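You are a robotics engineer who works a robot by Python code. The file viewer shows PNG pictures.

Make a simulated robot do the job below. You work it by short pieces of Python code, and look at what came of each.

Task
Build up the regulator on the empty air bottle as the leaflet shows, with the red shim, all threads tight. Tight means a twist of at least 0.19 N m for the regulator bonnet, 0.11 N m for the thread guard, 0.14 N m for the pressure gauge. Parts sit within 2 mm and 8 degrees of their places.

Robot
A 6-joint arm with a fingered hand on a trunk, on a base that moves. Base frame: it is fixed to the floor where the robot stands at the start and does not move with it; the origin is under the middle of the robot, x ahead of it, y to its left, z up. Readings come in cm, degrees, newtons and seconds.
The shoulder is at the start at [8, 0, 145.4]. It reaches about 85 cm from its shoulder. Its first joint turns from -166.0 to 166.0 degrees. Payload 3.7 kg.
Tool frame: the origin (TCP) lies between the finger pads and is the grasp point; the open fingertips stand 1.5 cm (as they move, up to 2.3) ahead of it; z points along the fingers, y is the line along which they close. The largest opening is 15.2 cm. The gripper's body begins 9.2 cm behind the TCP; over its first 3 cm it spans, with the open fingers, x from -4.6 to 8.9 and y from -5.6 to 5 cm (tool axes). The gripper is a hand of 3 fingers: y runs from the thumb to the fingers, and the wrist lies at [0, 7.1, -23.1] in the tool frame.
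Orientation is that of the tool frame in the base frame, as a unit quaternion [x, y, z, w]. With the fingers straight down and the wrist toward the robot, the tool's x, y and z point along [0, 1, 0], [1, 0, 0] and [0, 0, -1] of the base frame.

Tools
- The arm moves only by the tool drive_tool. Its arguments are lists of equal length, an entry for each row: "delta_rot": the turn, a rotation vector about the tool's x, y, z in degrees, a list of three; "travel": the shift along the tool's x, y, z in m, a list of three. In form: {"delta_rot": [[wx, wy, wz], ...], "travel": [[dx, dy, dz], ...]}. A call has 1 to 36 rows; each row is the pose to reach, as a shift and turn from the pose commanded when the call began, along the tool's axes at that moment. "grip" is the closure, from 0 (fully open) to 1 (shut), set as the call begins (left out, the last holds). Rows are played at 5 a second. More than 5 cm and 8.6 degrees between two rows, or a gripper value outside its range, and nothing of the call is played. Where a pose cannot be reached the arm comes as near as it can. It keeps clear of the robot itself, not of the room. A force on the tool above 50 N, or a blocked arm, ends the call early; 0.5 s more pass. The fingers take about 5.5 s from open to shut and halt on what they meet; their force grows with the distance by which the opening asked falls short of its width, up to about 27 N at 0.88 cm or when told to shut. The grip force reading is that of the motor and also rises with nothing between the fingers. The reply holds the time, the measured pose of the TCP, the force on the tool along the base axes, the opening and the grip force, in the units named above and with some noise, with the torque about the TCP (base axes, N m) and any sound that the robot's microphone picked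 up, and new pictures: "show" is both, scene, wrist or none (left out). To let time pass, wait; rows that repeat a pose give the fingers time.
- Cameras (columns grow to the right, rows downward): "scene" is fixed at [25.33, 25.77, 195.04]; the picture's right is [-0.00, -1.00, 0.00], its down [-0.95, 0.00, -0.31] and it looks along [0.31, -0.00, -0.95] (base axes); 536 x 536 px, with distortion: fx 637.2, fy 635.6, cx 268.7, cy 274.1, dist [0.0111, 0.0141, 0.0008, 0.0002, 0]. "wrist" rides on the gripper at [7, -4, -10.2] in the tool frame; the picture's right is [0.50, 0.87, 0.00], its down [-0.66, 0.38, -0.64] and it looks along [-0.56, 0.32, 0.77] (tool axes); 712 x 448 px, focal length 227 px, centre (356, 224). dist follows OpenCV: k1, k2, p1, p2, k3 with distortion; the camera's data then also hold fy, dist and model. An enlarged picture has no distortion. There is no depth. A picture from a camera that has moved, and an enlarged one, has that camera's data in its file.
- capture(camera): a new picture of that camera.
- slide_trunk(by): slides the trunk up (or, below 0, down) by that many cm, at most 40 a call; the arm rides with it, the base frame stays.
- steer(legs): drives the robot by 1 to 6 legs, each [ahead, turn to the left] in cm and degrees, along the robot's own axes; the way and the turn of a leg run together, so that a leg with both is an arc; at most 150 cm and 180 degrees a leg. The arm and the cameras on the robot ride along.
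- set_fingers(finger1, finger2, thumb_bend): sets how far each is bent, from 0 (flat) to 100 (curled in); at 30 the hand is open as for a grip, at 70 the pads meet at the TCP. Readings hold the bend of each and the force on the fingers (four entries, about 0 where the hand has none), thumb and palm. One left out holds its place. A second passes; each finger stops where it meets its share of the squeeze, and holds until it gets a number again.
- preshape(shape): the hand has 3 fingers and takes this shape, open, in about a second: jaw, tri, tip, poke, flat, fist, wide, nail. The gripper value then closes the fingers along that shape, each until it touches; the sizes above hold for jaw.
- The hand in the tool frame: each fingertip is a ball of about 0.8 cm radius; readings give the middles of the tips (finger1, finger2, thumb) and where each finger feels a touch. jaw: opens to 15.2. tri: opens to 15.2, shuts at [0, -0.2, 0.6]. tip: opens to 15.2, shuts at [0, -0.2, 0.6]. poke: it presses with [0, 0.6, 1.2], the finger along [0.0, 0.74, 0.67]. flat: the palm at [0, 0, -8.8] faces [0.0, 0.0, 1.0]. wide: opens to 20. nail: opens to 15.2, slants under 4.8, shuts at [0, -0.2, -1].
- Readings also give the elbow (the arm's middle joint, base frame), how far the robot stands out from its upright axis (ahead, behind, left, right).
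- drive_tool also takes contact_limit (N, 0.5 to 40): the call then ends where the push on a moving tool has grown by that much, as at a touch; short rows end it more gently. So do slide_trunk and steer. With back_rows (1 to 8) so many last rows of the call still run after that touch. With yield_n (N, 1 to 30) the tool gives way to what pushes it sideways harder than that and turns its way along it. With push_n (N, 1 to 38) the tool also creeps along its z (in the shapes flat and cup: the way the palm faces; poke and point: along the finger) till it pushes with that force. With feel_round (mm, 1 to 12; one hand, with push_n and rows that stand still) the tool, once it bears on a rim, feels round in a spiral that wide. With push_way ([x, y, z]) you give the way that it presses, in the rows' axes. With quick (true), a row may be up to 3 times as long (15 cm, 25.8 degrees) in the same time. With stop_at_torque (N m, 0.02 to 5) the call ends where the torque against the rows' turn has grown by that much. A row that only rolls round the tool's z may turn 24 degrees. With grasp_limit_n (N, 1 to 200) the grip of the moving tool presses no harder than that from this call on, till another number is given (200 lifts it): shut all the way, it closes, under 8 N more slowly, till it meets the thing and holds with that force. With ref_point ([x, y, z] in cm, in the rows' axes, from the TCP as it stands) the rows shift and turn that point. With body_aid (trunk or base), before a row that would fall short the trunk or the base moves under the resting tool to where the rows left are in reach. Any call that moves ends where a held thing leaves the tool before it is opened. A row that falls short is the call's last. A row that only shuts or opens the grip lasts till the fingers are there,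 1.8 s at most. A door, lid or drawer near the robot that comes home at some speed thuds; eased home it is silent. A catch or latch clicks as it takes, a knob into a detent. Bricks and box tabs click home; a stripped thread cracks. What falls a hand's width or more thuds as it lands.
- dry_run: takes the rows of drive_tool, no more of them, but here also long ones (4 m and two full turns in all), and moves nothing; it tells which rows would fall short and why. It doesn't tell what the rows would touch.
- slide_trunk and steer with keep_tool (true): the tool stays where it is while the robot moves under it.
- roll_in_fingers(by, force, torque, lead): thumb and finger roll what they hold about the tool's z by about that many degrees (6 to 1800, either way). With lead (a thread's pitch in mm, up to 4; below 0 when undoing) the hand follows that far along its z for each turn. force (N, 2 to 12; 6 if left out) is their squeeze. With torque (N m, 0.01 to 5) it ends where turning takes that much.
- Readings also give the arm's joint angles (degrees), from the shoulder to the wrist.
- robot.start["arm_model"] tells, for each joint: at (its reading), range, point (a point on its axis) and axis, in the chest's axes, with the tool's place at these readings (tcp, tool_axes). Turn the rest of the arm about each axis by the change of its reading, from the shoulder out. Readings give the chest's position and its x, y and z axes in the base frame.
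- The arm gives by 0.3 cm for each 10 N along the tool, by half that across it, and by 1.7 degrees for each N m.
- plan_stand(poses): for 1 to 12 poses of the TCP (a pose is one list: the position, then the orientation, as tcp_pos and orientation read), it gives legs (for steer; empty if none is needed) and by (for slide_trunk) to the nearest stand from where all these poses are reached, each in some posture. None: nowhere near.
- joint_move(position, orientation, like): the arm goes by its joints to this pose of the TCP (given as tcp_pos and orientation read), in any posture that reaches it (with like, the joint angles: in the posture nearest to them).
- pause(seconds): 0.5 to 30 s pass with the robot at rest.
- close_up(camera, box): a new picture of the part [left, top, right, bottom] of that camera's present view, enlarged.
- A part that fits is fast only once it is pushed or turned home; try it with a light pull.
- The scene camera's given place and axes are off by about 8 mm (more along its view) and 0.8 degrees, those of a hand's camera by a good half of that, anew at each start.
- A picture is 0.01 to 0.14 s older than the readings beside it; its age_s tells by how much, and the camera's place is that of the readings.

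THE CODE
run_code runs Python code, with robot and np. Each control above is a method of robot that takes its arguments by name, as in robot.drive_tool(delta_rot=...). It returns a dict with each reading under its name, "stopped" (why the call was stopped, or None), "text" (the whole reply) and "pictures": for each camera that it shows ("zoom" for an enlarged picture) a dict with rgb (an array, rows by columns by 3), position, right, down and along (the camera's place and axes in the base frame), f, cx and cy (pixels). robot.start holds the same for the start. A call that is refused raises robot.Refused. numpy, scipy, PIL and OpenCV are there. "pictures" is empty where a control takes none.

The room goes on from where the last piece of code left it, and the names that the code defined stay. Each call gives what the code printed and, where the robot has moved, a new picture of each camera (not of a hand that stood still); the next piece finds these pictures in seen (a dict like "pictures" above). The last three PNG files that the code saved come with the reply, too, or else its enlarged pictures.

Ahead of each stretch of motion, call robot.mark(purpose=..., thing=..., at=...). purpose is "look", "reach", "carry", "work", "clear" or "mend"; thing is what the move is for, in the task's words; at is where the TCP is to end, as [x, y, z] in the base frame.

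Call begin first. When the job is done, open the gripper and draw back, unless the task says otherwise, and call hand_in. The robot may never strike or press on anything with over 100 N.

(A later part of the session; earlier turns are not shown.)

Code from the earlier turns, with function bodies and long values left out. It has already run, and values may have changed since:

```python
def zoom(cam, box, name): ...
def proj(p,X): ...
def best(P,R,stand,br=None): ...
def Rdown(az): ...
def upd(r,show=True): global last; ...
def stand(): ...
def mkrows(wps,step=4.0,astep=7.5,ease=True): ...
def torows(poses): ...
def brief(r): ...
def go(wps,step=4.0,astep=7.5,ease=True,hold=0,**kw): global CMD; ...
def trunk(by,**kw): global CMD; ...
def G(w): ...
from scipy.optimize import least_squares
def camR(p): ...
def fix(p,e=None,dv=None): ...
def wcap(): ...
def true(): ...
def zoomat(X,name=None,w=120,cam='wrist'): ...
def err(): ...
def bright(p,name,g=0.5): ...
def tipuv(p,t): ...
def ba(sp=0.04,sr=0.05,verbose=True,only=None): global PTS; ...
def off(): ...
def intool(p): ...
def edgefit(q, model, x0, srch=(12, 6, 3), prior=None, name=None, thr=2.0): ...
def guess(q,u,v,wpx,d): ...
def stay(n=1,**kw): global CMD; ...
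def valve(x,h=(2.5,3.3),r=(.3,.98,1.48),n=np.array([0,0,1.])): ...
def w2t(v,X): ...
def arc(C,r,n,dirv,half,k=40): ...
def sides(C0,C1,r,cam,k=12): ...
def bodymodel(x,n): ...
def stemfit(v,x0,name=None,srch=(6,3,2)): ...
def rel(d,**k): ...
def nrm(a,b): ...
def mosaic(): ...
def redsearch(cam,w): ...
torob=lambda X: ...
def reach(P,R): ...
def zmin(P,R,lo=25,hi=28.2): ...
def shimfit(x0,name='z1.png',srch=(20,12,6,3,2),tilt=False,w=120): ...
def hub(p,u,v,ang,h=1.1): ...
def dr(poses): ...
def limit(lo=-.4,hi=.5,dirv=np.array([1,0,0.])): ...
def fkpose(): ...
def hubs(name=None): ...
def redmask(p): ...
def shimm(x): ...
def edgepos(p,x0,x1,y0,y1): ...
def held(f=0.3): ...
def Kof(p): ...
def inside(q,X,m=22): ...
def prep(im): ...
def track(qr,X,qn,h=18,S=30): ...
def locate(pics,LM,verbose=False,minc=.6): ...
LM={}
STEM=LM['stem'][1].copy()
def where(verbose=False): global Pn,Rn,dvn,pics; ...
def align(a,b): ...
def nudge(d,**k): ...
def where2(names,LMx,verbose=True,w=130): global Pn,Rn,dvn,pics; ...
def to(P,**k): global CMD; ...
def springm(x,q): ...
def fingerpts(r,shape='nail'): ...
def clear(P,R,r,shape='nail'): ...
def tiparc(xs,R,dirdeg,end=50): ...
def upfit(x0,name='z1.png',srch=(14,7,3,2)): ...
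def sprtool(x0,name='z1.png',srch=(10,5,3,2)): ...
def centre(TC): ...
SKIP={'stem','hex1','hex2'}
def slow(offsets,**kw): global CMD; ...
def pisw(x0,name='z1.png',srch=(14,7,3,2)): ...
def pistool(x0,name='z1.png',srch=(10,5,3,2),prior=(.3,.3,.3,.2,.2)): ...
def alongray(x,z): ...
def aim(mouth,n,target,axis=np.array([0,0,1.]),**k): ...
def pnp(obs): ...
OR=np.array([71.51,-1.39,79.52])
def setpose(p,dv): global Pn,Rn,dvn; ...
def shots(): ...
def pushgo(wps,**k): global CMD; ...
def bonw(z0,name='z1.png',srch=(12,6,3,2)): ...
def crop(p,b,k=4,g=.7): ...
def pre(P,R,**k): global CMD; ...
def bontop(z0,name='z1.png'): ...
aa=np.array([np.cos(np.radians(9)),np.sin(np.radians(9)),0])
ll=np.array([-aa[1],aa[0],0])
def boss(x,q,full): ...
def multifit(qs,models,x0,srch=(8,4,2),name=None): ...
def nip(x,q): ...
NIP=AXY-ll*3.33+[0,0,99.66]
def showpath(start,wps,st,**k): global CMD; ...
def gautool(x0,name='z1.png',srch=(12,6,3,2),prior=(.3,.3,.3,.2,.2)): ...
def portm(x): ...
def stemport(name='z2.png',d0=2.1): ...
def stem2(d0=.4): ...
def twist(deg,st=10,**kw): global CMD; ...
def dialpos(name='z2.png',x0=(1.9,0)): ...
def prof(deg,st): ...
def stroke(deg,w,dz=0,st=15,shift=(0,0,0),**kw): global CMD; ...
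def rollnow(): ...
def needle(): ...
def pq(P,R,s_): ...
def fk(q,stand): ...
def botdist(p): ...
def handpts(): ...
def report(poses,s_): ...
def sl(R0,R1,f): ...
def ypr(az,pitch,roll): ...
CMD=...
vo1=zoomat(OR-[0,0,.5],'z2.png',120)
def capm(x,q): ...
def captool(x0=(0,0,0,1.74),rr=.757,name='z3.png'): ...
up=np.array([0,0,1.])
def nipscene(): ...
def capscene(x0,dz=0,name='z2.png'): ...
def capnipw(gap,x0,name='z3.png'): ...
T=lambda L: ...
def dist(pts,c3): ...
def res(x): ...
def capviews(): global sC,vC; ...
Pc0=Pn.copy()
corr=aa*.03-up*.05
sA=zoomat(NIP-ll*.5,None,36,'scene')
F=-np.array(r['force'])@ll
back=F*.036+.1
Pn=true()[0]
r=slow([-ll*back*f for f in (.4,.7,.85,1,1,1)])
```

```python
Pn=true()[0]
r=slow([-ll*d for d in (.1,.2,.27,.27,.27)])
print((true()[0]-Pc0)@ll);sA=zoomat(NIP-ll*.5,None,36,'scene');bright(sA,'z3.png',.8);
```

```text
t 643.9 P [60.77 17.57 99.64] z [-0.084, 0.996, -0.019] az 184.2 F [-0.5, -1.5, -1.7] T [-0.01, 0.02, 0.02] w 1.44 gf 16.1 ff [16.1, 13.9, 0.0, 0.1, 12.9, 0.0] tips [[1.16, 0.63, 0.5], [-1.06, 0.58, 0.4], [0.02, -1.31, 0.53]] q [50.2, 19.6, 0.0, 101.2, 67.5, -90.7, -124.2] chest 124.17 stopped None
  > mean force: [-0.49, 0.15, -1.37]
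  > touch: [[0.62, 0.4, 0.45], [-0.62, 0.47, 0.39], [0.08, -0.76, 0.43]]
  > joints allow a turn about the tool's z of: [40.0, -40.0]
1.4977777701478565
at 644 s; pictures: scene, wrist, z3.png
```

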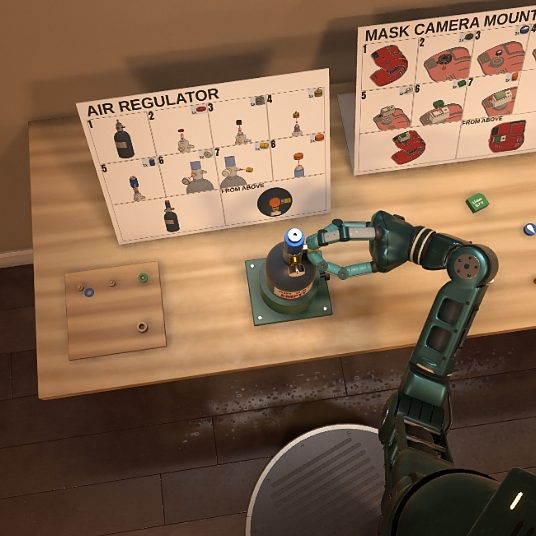

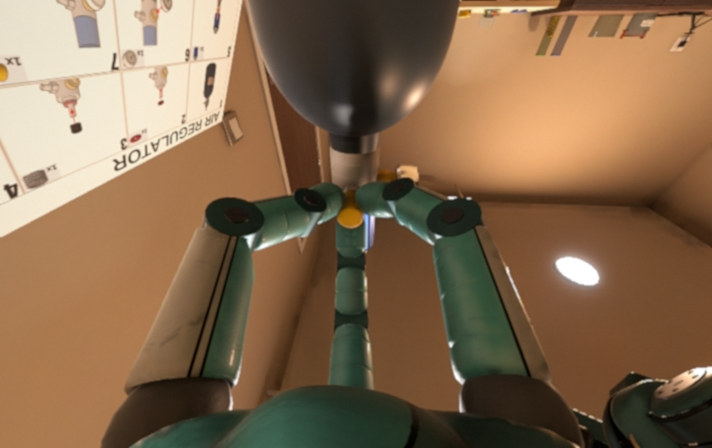

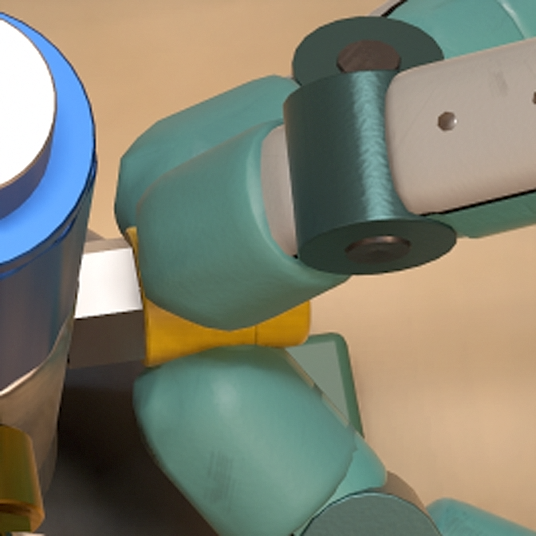

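```python
Pn=true()[0]
r=slow([-ll*d for d in (.09,.17,.17,.17)])
sA=zoomat(NIP-ll*.5,None,36,'scene');bright(sA,'z3.png',.8)
st=stand();hd=np.array([np.cos(np.radians(st[2])),np.sin(np.radians(st[2]))])
for b in (0,10,15,20,25):
    s_=(st[0]-b*hd[0],st[1]-b*hd[1],st[2],147.6)
    print(b,[(az,int(best([*STEM[:2],106.8],Rdown(az),s_,(1,1))[0])) for az in range(20,200,10) if best([*STEM[:2],106.8],Rdown(az),s_,(1,1))[0]>0])
qo=fix(vo1)
def guardm(x,q):
    c=np.array(x[:3]);n=np.array([0,0,1.]);d=q['position']-c
    return [arc(c-n*.05,x[3]-.04,n,-d,85,40),arc(c-n*x[4],x[3]-.01,n,d,70,60)]
print(edgefit(qo,lambda x:guardm([x[0],x[1],78.1+x[3],x[2],x[3]],qo),[OR[0],OR[1],1.5,1.35],srch=(20,12,6,3),name='z1.png'))
```

```text
t 644.8 P [60.77 17.53 99.62] z [-0.084, 0.996, -0.019] az 184.2 F [0.3, 4.2, -1.2] T [0.0, 0.0, 0.02] w 1.44 gf 15.8 ff [15.2, 14.1, 0.0, 0.0, 12.5, 0.0] tips [[1.16, 0.63, 0.5], [-1.06, 0.58, 0.4], [0.02, -1.31, 0.53]] q [50.3, 19.6, 0.0, 101.1, 67.6, -90.8, -124.3] chest 124.17 stopped None
  > mean force: [0.03, 3.56, -0.04]
  > touch: [[0.68, 0.34, 0.54], [-0.64, 0.38, 0.34], [0.09, -0.81, 0.34]]
  > joints allow a turn about the tool's z of: [40.0, -40.0]
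0 [(120, 0), (130, 5), (140, 10), (150, 14), (160, 18), (170, 17), (180, 9)]
10 [(100, 3), (110, 7), (120, 11), (130, 16), (140, 20), (150, 24), (160, 28), (170, 22), (180, 13), (190, 3)]
15 [(110, 21), (120, 22), (130, 25), (140, 28), (150, 32), (160, 35), (170, 26), (180, 15), (190, 4)]
20 [(150, 16), (160, 32), (170, 32), (180, 20), (190, 7)]
25 []
(array([71.372, -1.29 ,  1.481,  1.409]), 0.635799869414732, 100)
at 645 s; pictures: scene, wrist, z3.png, z1.png
```

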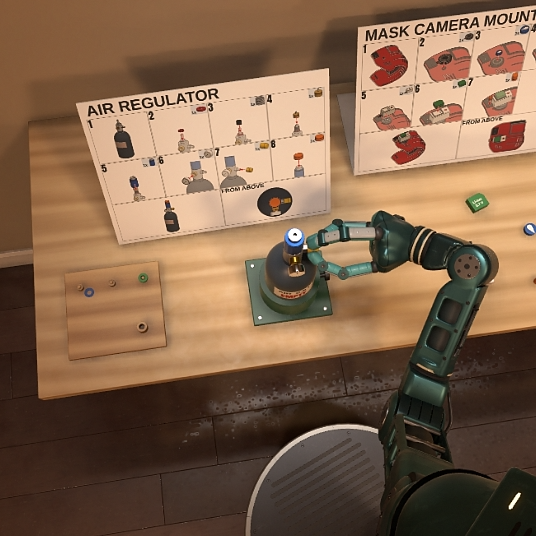

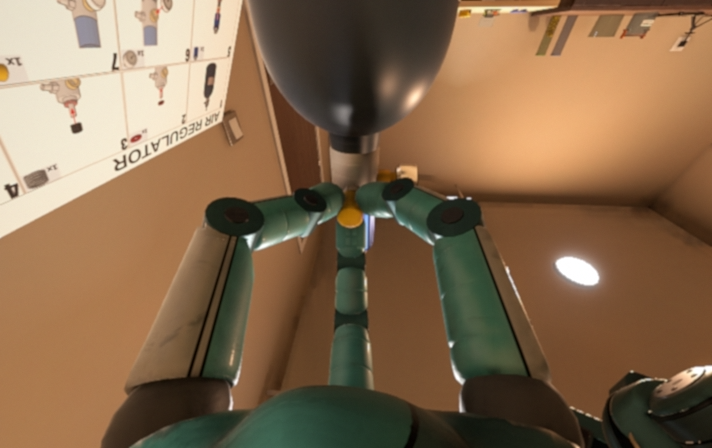

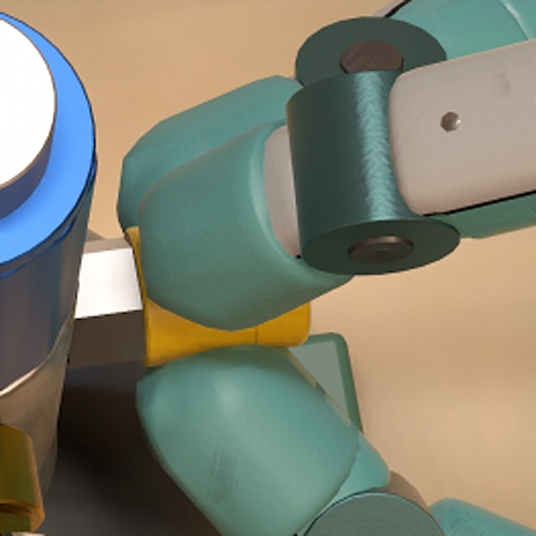

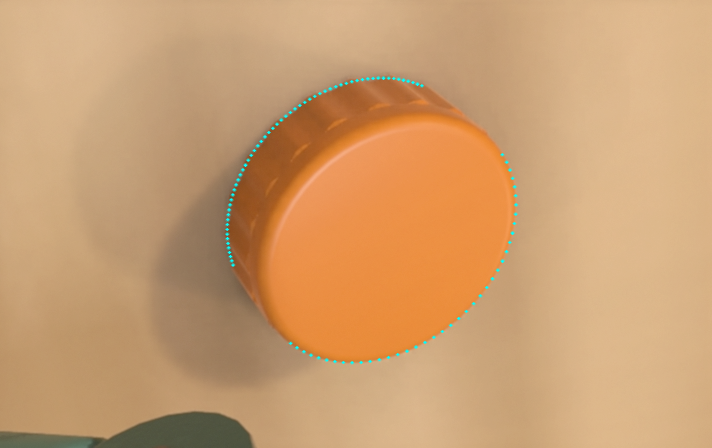

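```python
P,R=CMD;R3=Rdown(150);OG=np.array([71.45,-1.25,79.51]);Po=OG+[.12,.25,4.5]
w1=[(P-ll*2.6,R)]
w2=[(P-ll*5+aa*1.2-up*.8,sl(R,R3,.08)),(np.array([67,5,93]),sl(R,R3,.6)),(Po+[-.5,.5,2.5],sl(R,R3,.96)),(Po,R3)]
ps=mkrows(w1+w2,step=3,astep=7);report(ps,st);t=dr(ps);print(t)
if t.startswith('every'):
    robot.mark(purpose='clear',thing='yellow cap',at=w1[-1][0].tolist())
    ps=[(P,R)]+mkrows(w1,step=1.0)
    r=robot.drive_tool(**torows(ps),grip=G(3.0));upd(r,False);brief(r);CMD=ps[-1]
    if not r['stopped']:
        s=zoomat(NIP,None,50,'scene');bright(s,'z1.png',.7)
        v=zoomat(NIP,None,120);bright(v,'z2.png',.6)
        robot.mark(purpose='reach',thing='thread guard',at=[OG[0],OG[1],79.8])
        r=go(w2,step=3,astep=7,grip=G(4.4));err()
        vo2=zoomat(OG-[0,0,.6],None,120);Po2,Ro2=true();qo=fix(vo2)
        xo=edgefit(qo,lambda x:guardm([x[0],x[1],78.1+x[3],x[2],x[3]],qo),[OG[0],OG[1],1.48,1.41],srch=(20,12,6,3),name='z3.png');print(xo)
```

```text
[61.1 16.3 99.6] 22 [52, 21, 100, 68, -92, -125] clear 0.9 low 88.8
[62.1 13.9 99.2] 20 [54, 24, 97, 66, -95, -128] clear 1.9 low 89.1
[63.2 12.3 98.4] 17 [54, 27, 96, 60, -97, -130] clear 3.1 low 89.7
[63.8 11.1 97.5] 15 [54, 29, 97, 55, -100, -132] clear 4.2 low 90.2
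[64.4 10.  96.6] 13 [54, 31, 97, 49, -102, -135] clear 5.2 low 90.8
[65.   8.8 95.8] 11 [53, 32, 98, 43, -103, -137] clear 5.9 low 91.5
[65.6  7.6 94.9] 10 [51, 33, 99, 37, -104, -140] clear 6.8 low 92.2
[66.2  6.5 94.1] 10 [50, 34, 99, 30, -105, -143] clear 8.0 low 91.7
[66.8  5.3 93.2] 10 [48, 35, 99, 23, -105, -147] clear 9.1 low 90.9
[67.6  4.2 92. ] 11 [46, 35, 99, 16, -103, -150] clear 9.2 low 89.8
[68.5  3.  90.6] 14 [44, 35, 98, 9, -100, -154] clear 9.4 low 88.5
[69.3  1.8 89.3] 15 [42, 35, 96, 2, -97, -157] clear 10.0 low 87.3
[70.2  0.7 87.9] 13 [40, 34, 94, -4, -93, -159] clear 10.5 low 86.0
[71.1 -0.5 86.5] 11 [38, 34, 91, -11, -88, -160] clear 10.8 low 84.8
[71.4 -0.8 84.8] 12 [37, 33, 89, -14, -84, -160] clear 10.6 low 83.2
[71.6 -1.  84. ] 12 [36, 32, 87, -15, -82, -159] clear 10.7 low 82.4
every row is in reach
t 647.3 P [61.27 14.66 99.49] z [-0.081, 0.997, -0.016] az 184.1 F [0.1, 0.0, -0.6] T [-0.01, 0.01, -0.01] w 2.97 gf 0.0 ff [0.1, 0.0, 0.0, 0.0, 0.1, 0.0] tips [[2.02, 1.15, 0.58], [-1.99, 1.22, 0.54], [-0.06, -2.28, 0.57]] q [53.8, 21.7, 0.0, 97.6, 69.2, -93.0, -126.7] chest 124.19 stopped None
  > joints allow a turn about the tool's z of: [30.0, -40.0]
t 650.7 P [71.41 -1.39 84.09] z [0.005, 0.007, -1.0] az 150.2 F [0.1, -0.2, 0.6] T [0.02, 0.03, -0.02] w 4.39 gf 0.1 ff [0.0, 0.1, 0.0, 0.1, 0.0, 0.0] tips [[2.56, 1.51, 0.63], [-2.62, 1.51, 0.55], [0.03, -2.96, 0.63]] q [37.1, 32.1, 0.0, 87.6, -14.3, -82.1, -159.8] chest 124.19 stopped None
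  > joints allow a turn about the tool's z of: [80.0, -10.0]
true [71.462 -1.378 84.125] z [0.0035, 0.0069, -1.0] ('minus cmd', array([-0.108, -0.378,  0.115]), array([ 0.393, -0.2  ,  0.236]))
(array([71.604, -1.358,  1.477,  1.395]), 0.47872840578223874, 100)
at 651 s; pictures: scene, wrist, z1.png, z2.png, z3.png
```

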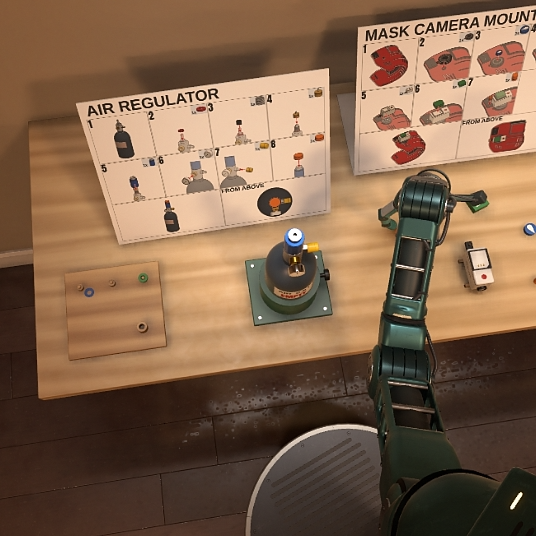

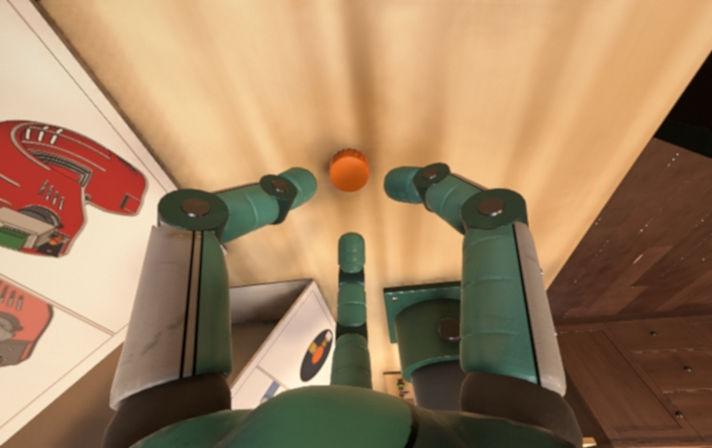

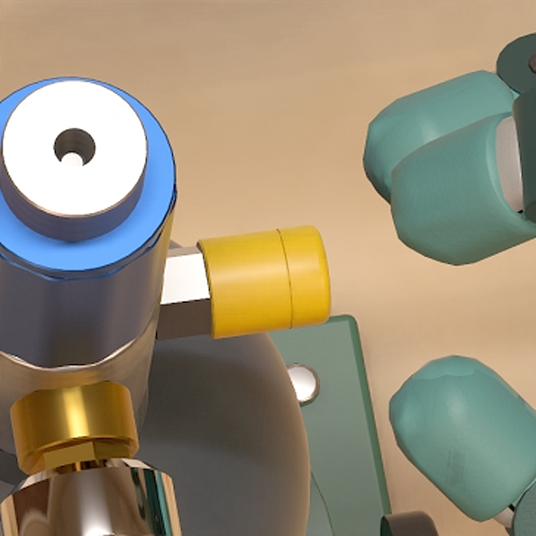

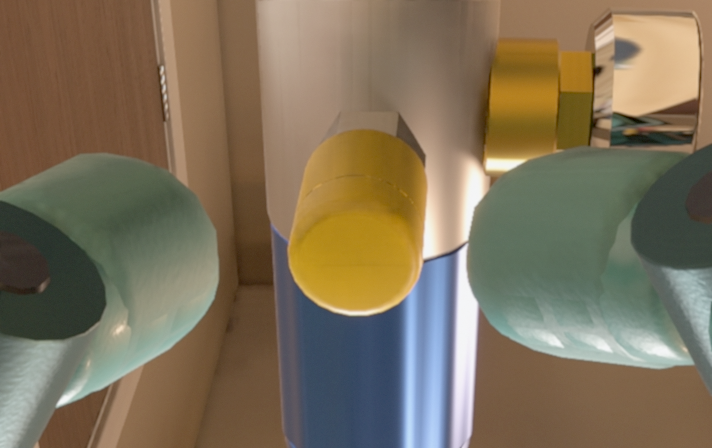

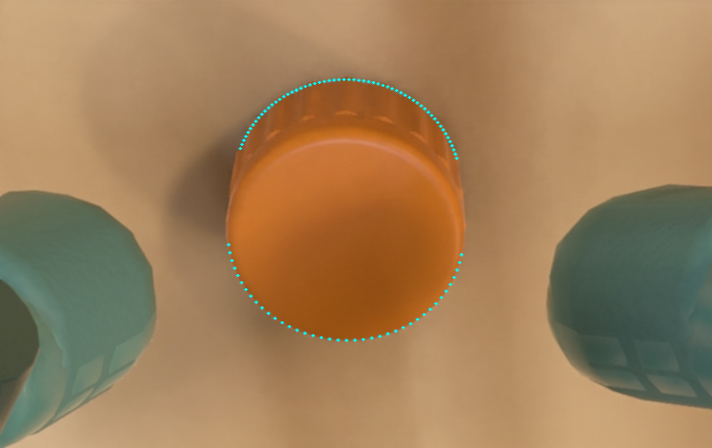

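```python
d=np.array([xo[0][0],xo[0][1],79.9])-Po2
go([(CMD[0]+d*[1,1,.55],CMD[1]),(CMD[0]+d,CMD[1])],step=1.2,contact_limit=3);err()
def guardtool(x0=(0,0,.35,1.4),rr=1.478,name='z3.png',hb=70,ht=85):
    P,R=true();v=zoomat(P+R@[0,0,.9],None,120);q=intool(v);n=np.array([0,0,-1.])
    def m(x):
        c=np.array(x[:3]);d=q['position']-c
        return [arc(c-n*.05,rr-.04,n,-d,ht,40),arc(c-n*x[3],rr-.01,n,d,hb,60)]
    return edgefit(q,m,x0,srch=(20,12,6,3),name=name),v
for rr in (1.46,1.478,1.49): c_,v=guardtool(rr=rr);print(rr,c_)
bright(v,'z1.png',.6);
```

```text
t 652.8 P [71.63 -1.26 79.59] z [0.002, 0.008, -1.0] az 150.1 F [0.1, 0.1, 0.9] T [-0.02, -0.02, -0.02] w 4.39 gf 0.0 ff [0.0, 0.1, 0.0, 0.0, 0.1, 0.0] tips [[2.56, 1.51, 0.63], [-2.62, 1.51, 0.55], [0.03, -2.96, 0.63]] q [37.0, 30.1, 0.0, 81.4, -14.7, -74.3, -157.6] chest 124.19 stopped None
  > joints allow a turn about the tool's z of: [100.0, -10.0]
true [71.615 -1.329 79.76 ] z [0.0053, 0.0087, -0.9999] ('minus cmd', array([-0.097, -0.349, -0.024]), array([ 0.498, -0.304,  0.204]))
1.46 (array([ 0.161, -0.028,  0.207,  1.43 ]), 0.7529909960110803, 100)
1.478 (array([0.074, 0.019, 0.338, 1.447]), 0.7207748668205862, 100)
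1.49 (array([0.02 , 0.048, 0.42 , 1.456]), 0.7703166716485381, 100)
at 653 s; pictures: scene, wrist, z3.png, z1.png
```

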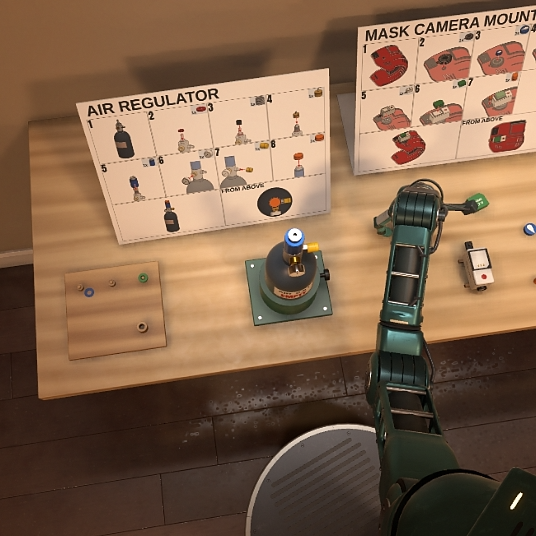

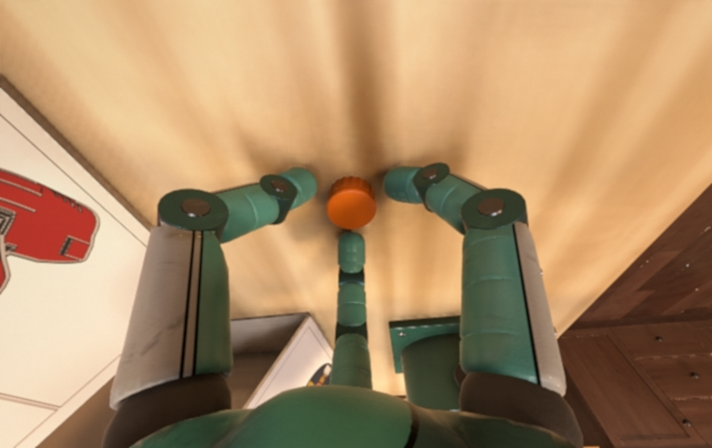

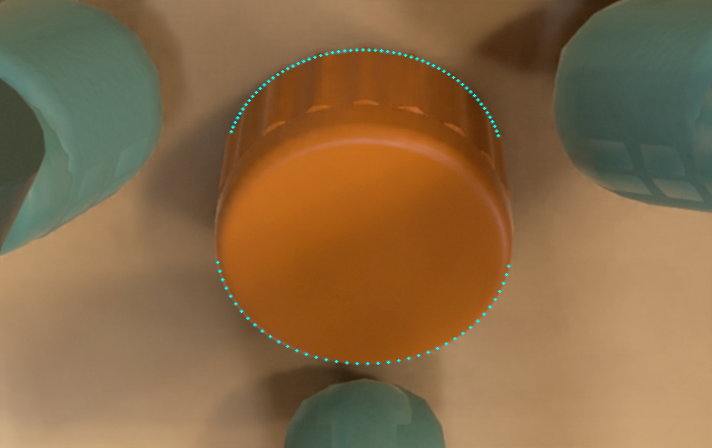

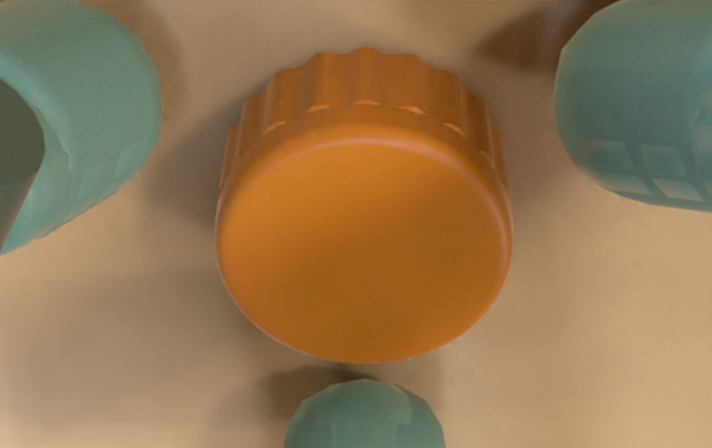

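```python
Pn=true()[0];c=CMD[1]@[.06,.02,0]
r=slow([c+[0,0,-.04],c+[0,0,-.07]],contact_limit=1.5)
stay(3,grip=G(2.6),grasp_limit_n=5)
c_,v=guardtool(hb=35,ht=75);print(c_);bright(v,'z1.png',.6)
if held():
    robot.mark(purpose='carry',thing='thread guard',at=[STEM[0],STEM[1],107.5])
    go([(CMD[0]+[0,0,1.2],CMD[1])],step=.5)
    c_,v=guardtool(hb=35,ht=75);print(c_);bright(v,'z2.png',.6)
```

```text
t 653.4 P [71.49 -1.26 79.75] z [0.006, 0.01, -1.0] az 150.2 F [0.0, 0.6, 1.0] T [0.01, -0.01, 0.01] w 4.39 gf 0.1 ff [0.0, 0.0, 0.1, 0.1, 0.1, 0.1] tips [[2.56, 1.51, 0.63], [-2.62, 1.51, 0.55], [0.03, -2.96, 0.63]] q [37.0, 29.9, 0.0, 81.8, -14.7, -74.4, -157.6] chest 124.19 stopped None
  > joints allow a turn about the tool's z of: [100.0, -10.0]
t 655.0 P [71.51 -1.26 79.76] z [0.006, 0.01, -1.0] az 150.2 F [1.0, -0.1, 0.6] T [-0.02, -0.01, -0.01] w 2.81 gf 3.1 ff [2.3, 2.3, 0.0, 0.0, 2.4, 0.0] tips [[1.87, 1.11, 0.51], [-1.87, 1.03, 0.6], [0.0, -2.08, 0.54]] q [37.0, 29.9, 0.0, 81.8, -14.7, -74.4, -157.6] chest 124.19 stopped None
  > mean force: [0.21, 0.14, 0.26]
  > touch: [[1.3, 0.73, 0.58], [-1.27, 0.71, 0.6], [-0.05, -1.51, 0.6]]
  > joints allow a turn about the tool's z of: [100.0, -10.0]
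(array([-0.001,  0.048,  0.37 ,  1.54 ]), 0.6914689821247373, 100)
t 656.0 P [71.66 -1.34 80.84] z [0.006, 0.01, -1.0] az 150.2 F [0.0, 0.0, 0.1] T [0.05, 0.0, -0.03] w 2.8 gf 3.8 ff [2.1, 2.4, 0.0, 0.1, 2.2, 0.1] tips [[1.87, 1.11, 0.51], [-1.87, 1.03, 0.6], [0.0, -2.08, 0.54]] q [37.0, 30.7, 0.0, 83.1, -14.5, -76.4, -158.1] chest 124.18 stopped None
  > touch: [[1.27, 0.64, 0.62], [-1.22, 0.69, 0.53], [0.02, -1.5, 0.56]]
  > joints allow a turn about the tool's z of: [110.0, -10.0]
(array([0.012, 0.054, 0.375, 1.543]), 0.7954335434012691, 100)
at 656 s; pictures: scene, wrist, z1.png, z3.png, z2.png
```

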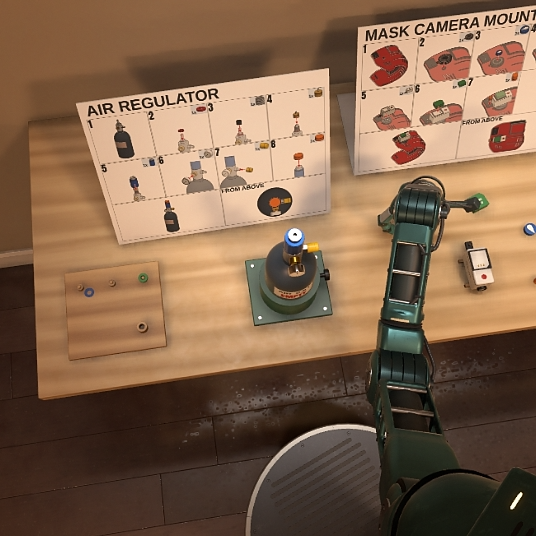

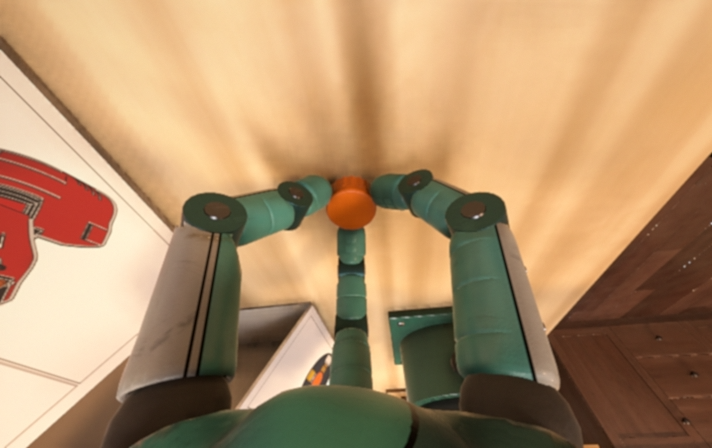

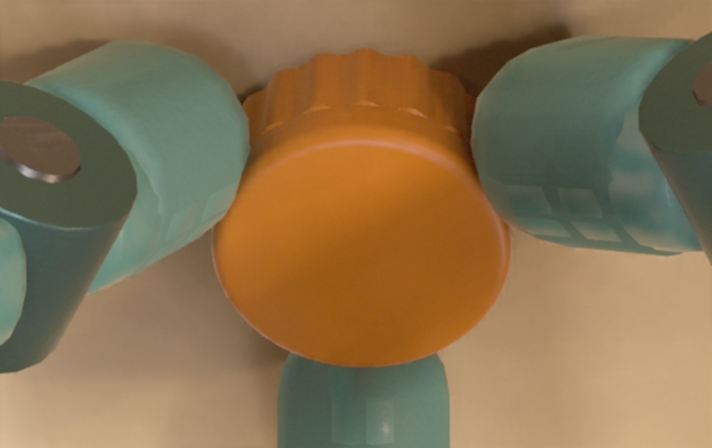

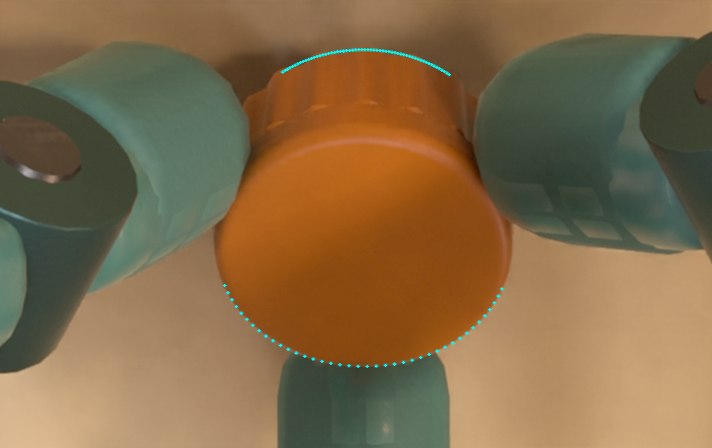

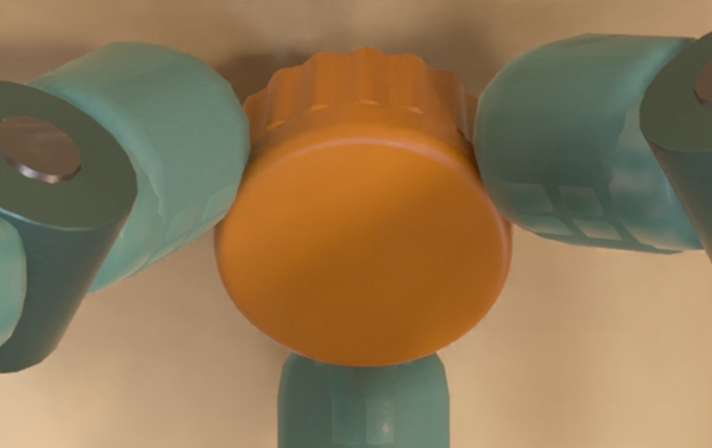

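```python
trunk(23.4);st=stand()
c_,v=guardtool(hb=35,ht=75);print(c_)
if held() and abs(c_[0][2]-.375)<.1:
    P,R=CMD;R4=Rdown(178);Pt=np.array([STEM[0]+.05,STEM[1]+.15,110.0])
    wps=[(np.array([67,7.5,109]),sl(R,R4,.4)),(np.array([63,15.5,110.2]),sl(R,R4,.8)),(Pt,R4)]
    ps=mkrows(wps,step=2.2,astep=5);report(ps,st);t=dr(ps);print(t)
    if t.startswith('every'):
        go(wps,step=2.2,astep=5);err()
        c_,v=guardtool(hb=35,ht=75);print(c_)
        vG=zoomat([*STEM[:2],106.8],None,130);bright(vG,'z1.png',.6)
        sG=zoomat([*STEM[:2],107],None,60,'scene');bright(sG,'z2.png',.7)
```

```text
t 659.4 P [ 71.59  -1.38 104.31] z [0.006, 0.01, -1.0] az 150.2 F [0.6, 0.5, -0.5] T [-0.03, -0.02, -0.02] w 2.8 gf 3.6 ff [2.1, 2.4, 0.0, 0.0, 2.2, 0.1] tips [[1.87, 1.11, 0.51], [-1.87, 1.03, 0.6], [0.0, -2.08, 0.54]] q [37.0, 30.7, 0.0, 83.2, -14.5, -76.4, -158.2] chest 147.47 stopped None
  > touch: [[1.29, 0.68, 0.57], [-1.21, 0.74, 0.55], [0.02, -1.52, 0.62]]
(array([0.031, 0.043, 0.353, 1.519]), 0.7445548707919678, 100)
[ 71.2  -0.2 104.8] 13 [35, 30, 86, -15, -79, -158] clear 16.4 low 103.2
[ 70.3   1.5 105.7] 12 [34, 29, 90, -15, -81, -160] clear 14.6 low 104.1
[ 69.4   3.1 106.6] 11 [32, 28, 94, -15, -84, -161] clear 12.8 low 105.0
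[ 68.5   4.8 107.5] 10 [30, 27, 98, -14, -87, -162] clear 11.1 low 105.9
[ 67.6   6.5 108.4] 9 [28, 26, 102, -14, -90, -162] clear 9.5 low 106.8
[ 66.6   8.2 109.1] 8 [26, 25, 105, -14, -92, -163] clear 8.1 low 107.5
[ 65.7  10.1 109.4] 8 [23, 24, 107, -14, -93, -164] clear 6.6 low 107.8
[ 64.8  12.  109.7] 7 [21, 23, 109, -14, -95, -164] clear 5.3 low 108.1
[ 63.8  13.8 110. ] 7 [18, 23, 111, -14, -96, -164] clear 3.5 low 108.4
[ 62.9  15.7 110.2] 7 [16, 22, 113, -14, -97, -165] clear 2.1 low 108.6
[ 62.   17.6 110.1] 8 [13, 21, 114, -15, -97, -164] clear 1.5 low 108.5
[ 61.1  19.5 110.1] 8 [10, 21, 115, -15, -98, -163] clear 1.5 low 108.5
[ 60.5  20.7 110. ] 9 [8, 21, 115, -16, -98, -163] clear 1.5 low 108.4
[ 60.2  21.2 110. ] 9 [7, 21, 115, -16, -98, -163] clear 1.5 low 108.4
every row is in reach
t 662.7 P [ 60.23  20.88 110.11] z [0.003, 0.003, -1.0] az 177.6 F [0.6, -0.4, 0.4] T [-0.02, 0.0, 0.02] w 2.72 gf 3.2 ff [2.2, 1.9, 0.0, 0.0, 2.2, 0.1] tips [[1.93, 1.06, 0.59], [-1.87, 1.03, 0.6], [0.0, -2.08, 0.54]] q [7.6, 20.3, 0.0, 115.9, -15.8, -98.3, -162.8] chest 147.47 stopped None
  > touch: [[1.25, 0.7, 0.61], [-1.2, 0.64, 0.64], [0.0, -1.4, 0.64]]
  > joints allow a turn about the tool's z of: [50.0, -10.0]
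true [ 60.022  21.014 110.189] z [0.0023, 0.0025, -1.0] ('minus cmd', array([-0.217, -0.221,  0.189]), array([ 0.141, -0.131, -0.189]))
(array([0.039, 0.03 , 0.342, 1.513]), 0.5664957759971428, 100)
at 663 s; pictures: scene, wrist, z3.png, z1.png, z2.png
```

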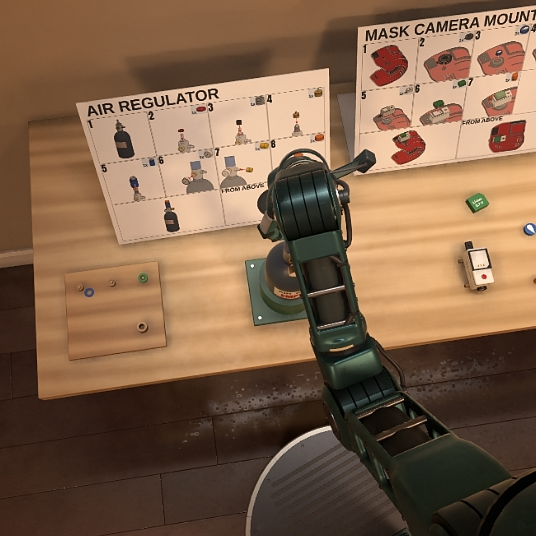

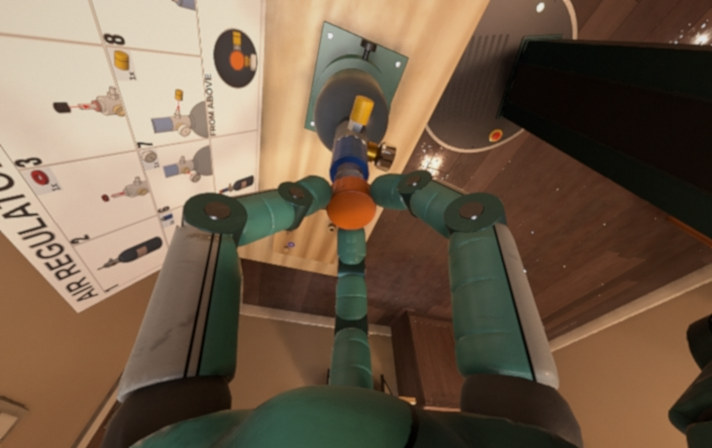

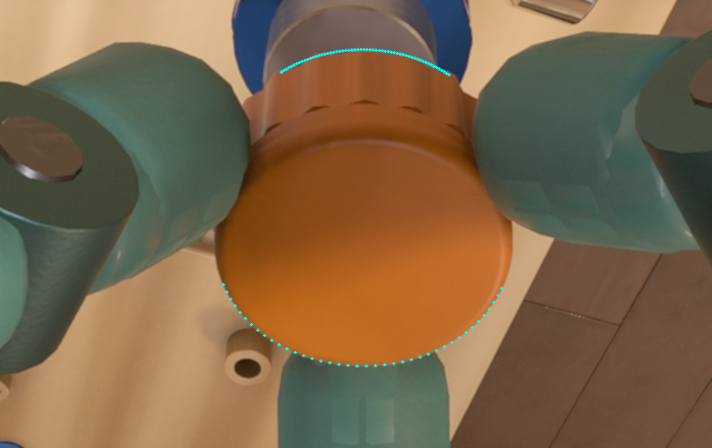

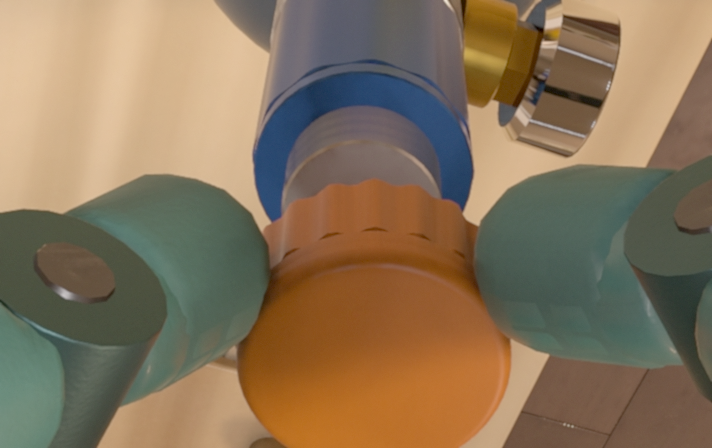

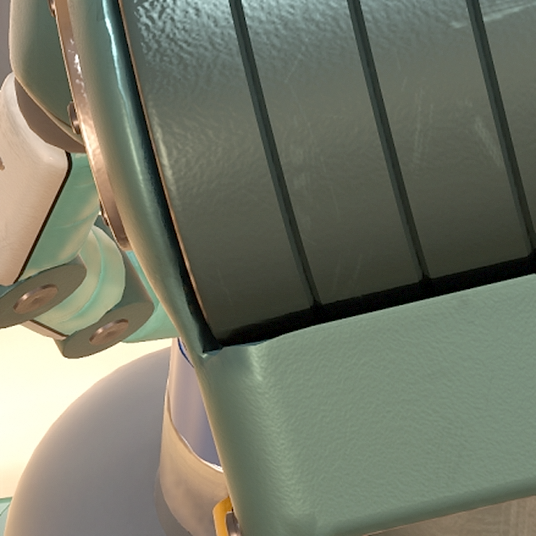

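```python
print({k:np.round(v[1],2).tolist() for k,v in LM.items()},SKIP)
z=zoom('wrist',[280,0,430,140],'z1.png')
```

```text
{'stem': [60.19, 21.09, 104.38], 'hex1': [60.86, 18.9, 100.28], 'hex2': [60.16, 18.82, 100.29], 'hex0': [61.21, 18.97, 99.65], 'sfl': [64.32, 28.06, 79.24], 'sfr': [66.28, 15.82, 79.25], 'snr': [56.01, 14.18, 79.27], 'gauge': [51.82, 48.16, 82.02], 'ptip': [53.32, 55.88, 80.9], 'blue': [58.62, 58.8, 79.04], 'peg': [59.49, 60.5, 80.11], 'red': [60.44, 54.61, 80.02], 'green': [61.37, 48.69, 80.15], 'btn': [61.58, -15.08, 82.5]} {'hex2', 'stem', 'hex1'}
at 663 s; pictures: z1.png
```

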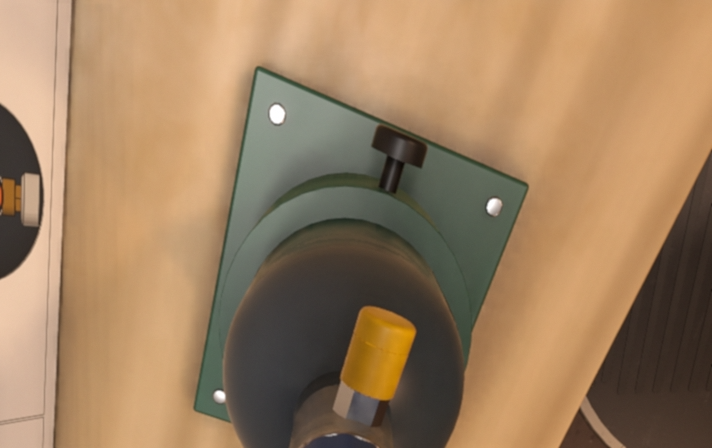

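```python
def bontool(dz,name='z1.png',hg=80):
    P,R=true();v=zoomat([*STEM[:2],105.5],None,120);q=intool(v);n=R.T@up
    def m(x):
        c=np.array([x[0],x[1],dz]);d=q['position']-c
        return ([arc(c-n*.03,x[2],n,d,hg,40)] if hg else [])+[arc(c-n*1.0,x[2],n,d,70,40),arc(c-n*1.0,x[3],n,d,100,60)]
    return edgefit(q,m,[0,0,1.0,1.48],srch=(14,8,4,2),name=name,prior=np.array([1,1,.05,.05])),v
for dz in (3.7,3.8,3.9): print(dz,bontool(dz)[0])
b,v=bontool(3.8);q=intool(v);uvb=proj(q,[b[0][0],b[0][1],3.8])
obs=[(z,LM['sfr'][1],np.array([277,114])),(z,LM['snr'][1],np.array([493.5,207])),(z,LM['sfl'][1],np.array([219.5,397])),(v,np.array([*STEM[:2],106.34]),uvb)]
f=lambda d:np.r_[np.ravel([(proj(fix(p,None,d),X)-uv)/.7 for p,X,uv in obs]),d/[.15,.15,.15,.15,.15,.15]]
s=least_squares(f,np.zeros(6));dv=s.x;qq=fix(v,None,dv);Rn=camR(qq)@camR(q).T;Pn=qq['position']-Rn@q['position']
print(dv,s.fun[:-6],Pn,Rn[:,2],Rn.T@(np.array([*STEM[:2],106.34])-Pn))
```

```text
3.7 (array([-0.053, -0.109,  1.011,  1.458]), 0.36927977048877664, 139)
3.8 (array([-0.102, -0.084,  1.018,  1.469]), 0.3544880209248198, 139)
3.9 (array([-0.151, -0.059,  1.024,  1.479]), 0.3230112113504712, 139)
[ 0.079 -0.047  0.012 -0.062 -0.037  0.042] [-0.562  0.385  0.528 -0.207  0.072 -0.345 -0.015  0.005] [ 60.102  20.953 110.191] [ 0.003  0.001 -1.   ] [-0.129 -0.07   3.851]
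at 663 s; pictures: z1.png
```

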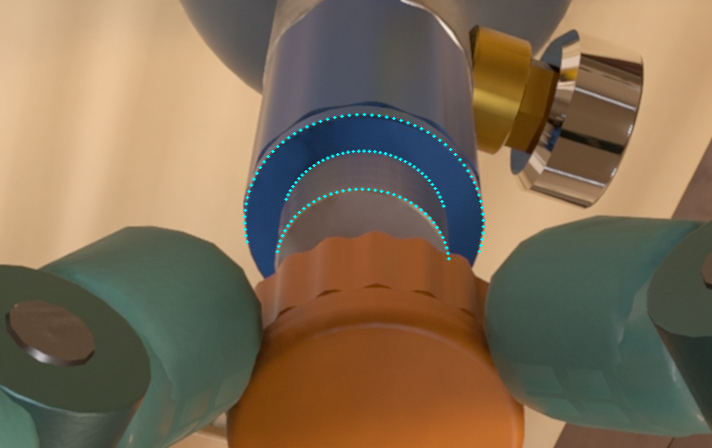

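```python
Mg=np.array([.06,.015,1.76])
d=np.array([*STEM[:2],106.64])-(Pn+Rn@Mg);print(d)
go([(CMD[0]+d*[1,1,.6],CMD[1]),(CMD[0]+d,CMD[1])],step=.5,contact_limit=2);err()
def locg(hg=0):
    global Pn,Rn
    P,R=true();z=robot.close_up(camera='wrist',box=[280,0,430,140])['pictures']['zoom'];qz=fix(z);ob=[]
    for n in ('sfr','snr'):
        u,v=np.round(proj(qz,LM[n][1])).astype(int);pt=z['rgb'][v-22:v+23,u-22:u+23].astype(float);m=pt.min(2)>170
        yy,xx=np.nonzero(m);ob.append((z,LM[n][1],np.array([u-22+(xx.min()+xx.max())/2,v-22+(yy.min()+yy.max())/2])))
    dz=P[2]-106.34;b,v=bontool(dz,hg=hg);print(b);q=intool(v);ob.append((v,np.array([*STEM[:2],105.34]),proj(q,[b[0][0],b[0][1],dz+1])))
    f=lambda d:np.r_[np.ravel([(proj(fix(p,None,d),X)-uv)/.7 for p,X,uv in ob]),d/.15]
    s=least_squares(f,np.zeros(6));qq=fix(v,None,s.x);Rn=camR(qq)@camR(q).T;Pn=qq['position']-Rn@q['position']
    print(s.x,s.fun[:-6],Pn,Rn[:,2],'bonnet top in tool',Rn.T@(np.array([*STEM[:2],106.34])-Pn))
vG=zoomat([*STEM[:2],106.3],None,120);bright(vG,'z2.png',.6)
c_,v=guardtool(hb=35,ht=75);print(c_)
```

```text
[ 0.099  0.189 -1.791]
t 664.1 P [ 60.34  21.08 108.32] z [0.0, 0.003, -1.0] az 177.6 F [-0.4, -0.2, -0.4] T [0.0, 0.01, 0.01] w 2.72 gf 2.8 ff [2.0, 2.0, 0.0, 0.0, 2.1, 0.0] tips [[1.93, 1.06, 0.59], [-1.87, 1.03, 0.6], [0.0, -2.08, 0.54]] q [7.5, 18.9, 0.0, 113.5, -15.7, -94.8, -161.6] chest 147.47 stopped None
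  > touch: [[1.28, 0.62, 0.65], [-1.17, 0.67, 0.52], [-0.02, -1.41, 0.62]]
  > joints allow a turn about the tool's z of: [50.0, -10.0]
true [ 60.413  21.194 108.469] z [0.0024, 0.0039, -1.0] ('minus cmd', array([ 0.075, -0.23 ,  0.26 ]), array([ 0.225, -0.139, -0.262]))
(array([0.03 , 0.039, 0.359, 1.542]), 0.6471183666153777, 100)
at 664 s; pictures: scene, wrist, z2.png, z3.png
```

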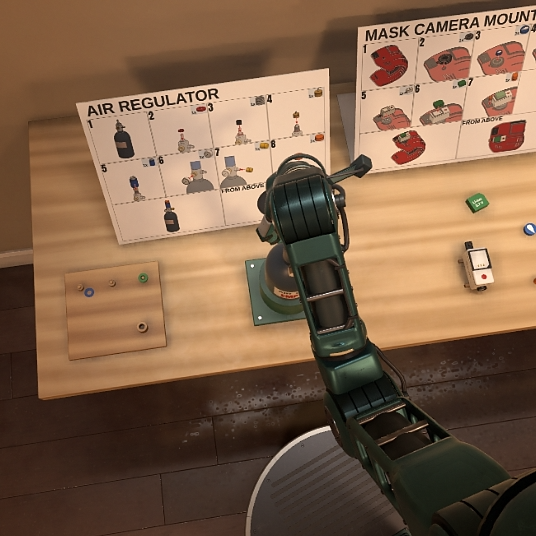

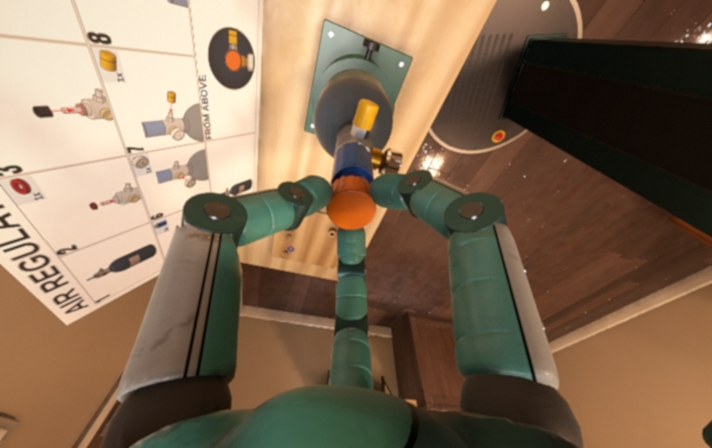

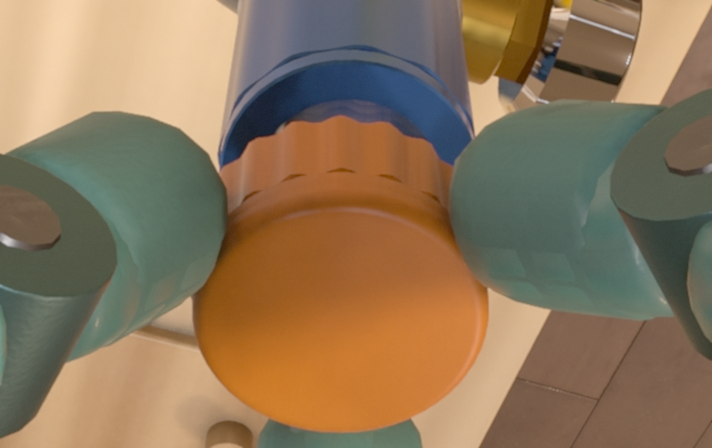

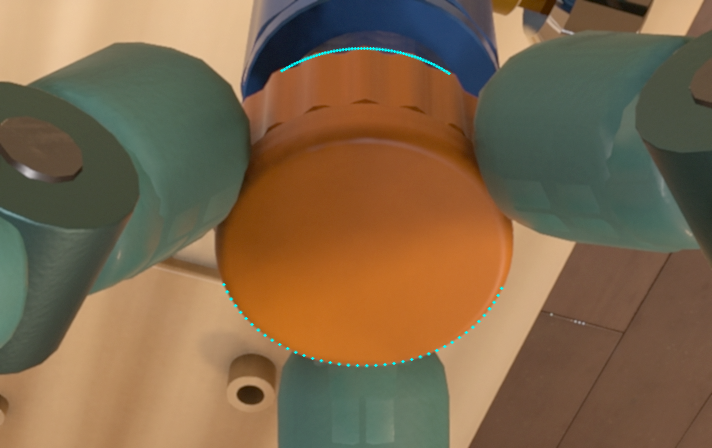

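```python
def bontool(dz,name='z1.png',hg=0,x0=(.1,.1)):
    P,R=true();v=zoomat([*STEM[:2],105.5],None,120);q=intool(v);n=R.T@up
    def m(x):
        c=np.array([x[0],x[1],dz]);d=q['position']-c
        return [arc(c-n*1.0,1.474,n,d,65,60)]
    return edgefit(q,m,x0,srch=(10,6,4,2),name=name),v
locg()
```

```text
(array([0.082, 0.105]), 0.03305563388051618, 60)
[-0.077 -0.094  0.053  0.059  0.136 -0.022] [-1.061 -0.171  1.278  0.759  0.004 -0.148] [ 60.315  21.111 108.537] [ 0.     0.005 -1.   ] bonnet top in tool [0.042 0.124 2.197]
at 664 s; pictures: z1.png
```

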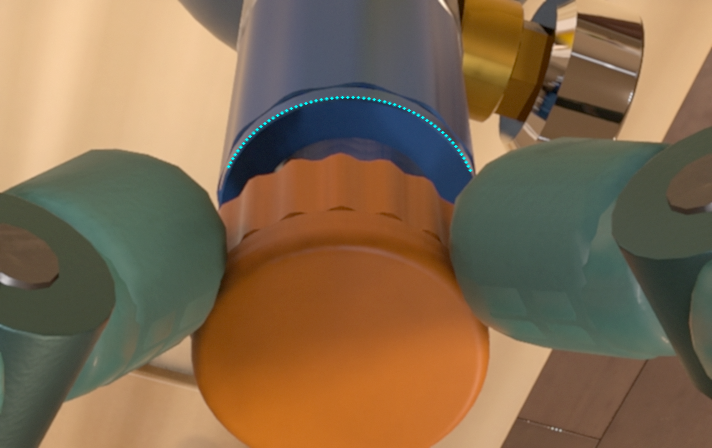

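```python
c=CMD[1]@[0,.1,0];Pn=true()[0]
r=slow([c-up*d for d in (.12,.25,.35,.45,.55,.65,.75,.85,.95,1.05,1.15)],contact_limit=2)
err();locg()
c_,v=guardtool(hb=35,ht=75);print(c_);bright(v,'z2.png',.6);
```

```text
t 666.7 P [ 60.23  21.05 107.44] z [0.0, 0.003, -1.0] az 177.6 F [0.0, 2.0, 0.0] T [0.01, 0.0, 0.01] w 2.69 gf 4.1 ff [2.5, 3.9, 0.1, 0.1, 3.3, 0.0] tips [[1.79, 1.02, 0.39], [-1.87, 1.03, 0.6], [0.0, -2.08, 0.54]] q [7.4, 17.8, 0.0, 112.8, -15.6, -93.1, -161.1] chest 147.53 stopped stopped in row 11: the force on the tool changed by as much as was asked; the commanded pose now lies on the row's line, as far along as the tool got
  > touch: [[1.29, 0.76, 0.53], [-1.29, 0.67, 0.58], [-0.02, -1.4, 0.63]]
  > joints allow a turn about the tool's z of: [50.0, -10.0]
  > stopped in row 11: the force on the tool changed by as much as was asked; the commanded pose now lies on the row's line, as far along as the tool got
true [ 60.213  21.198 107.588] z [0.0036, 0.0044, -1.0] ('minus cmd', array([-0.025, -0.23 ,  0.341]), array([ 0.251, -0.204, -0.253]))
(array([ 0.089, -0.01 ]), 0.02537406073285767, 56)
[-0.024 -0.059  0.014  0.037  0.08  -0.077] [-0.493 -0.407  0.613  0.79  -0.004 -0.095] [ 60.184  21.15  107.611] [ 0.002  0.005 -1.   ] bonnet top in tool [ 0.071 -0.005  1.271]
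(array([-0.006,  0.043,  0.292,  1.522]), 0.6137396148009961, 100)
at 667 s; pictures: scene, wrist, z1.png, z3.png, z2.png
```

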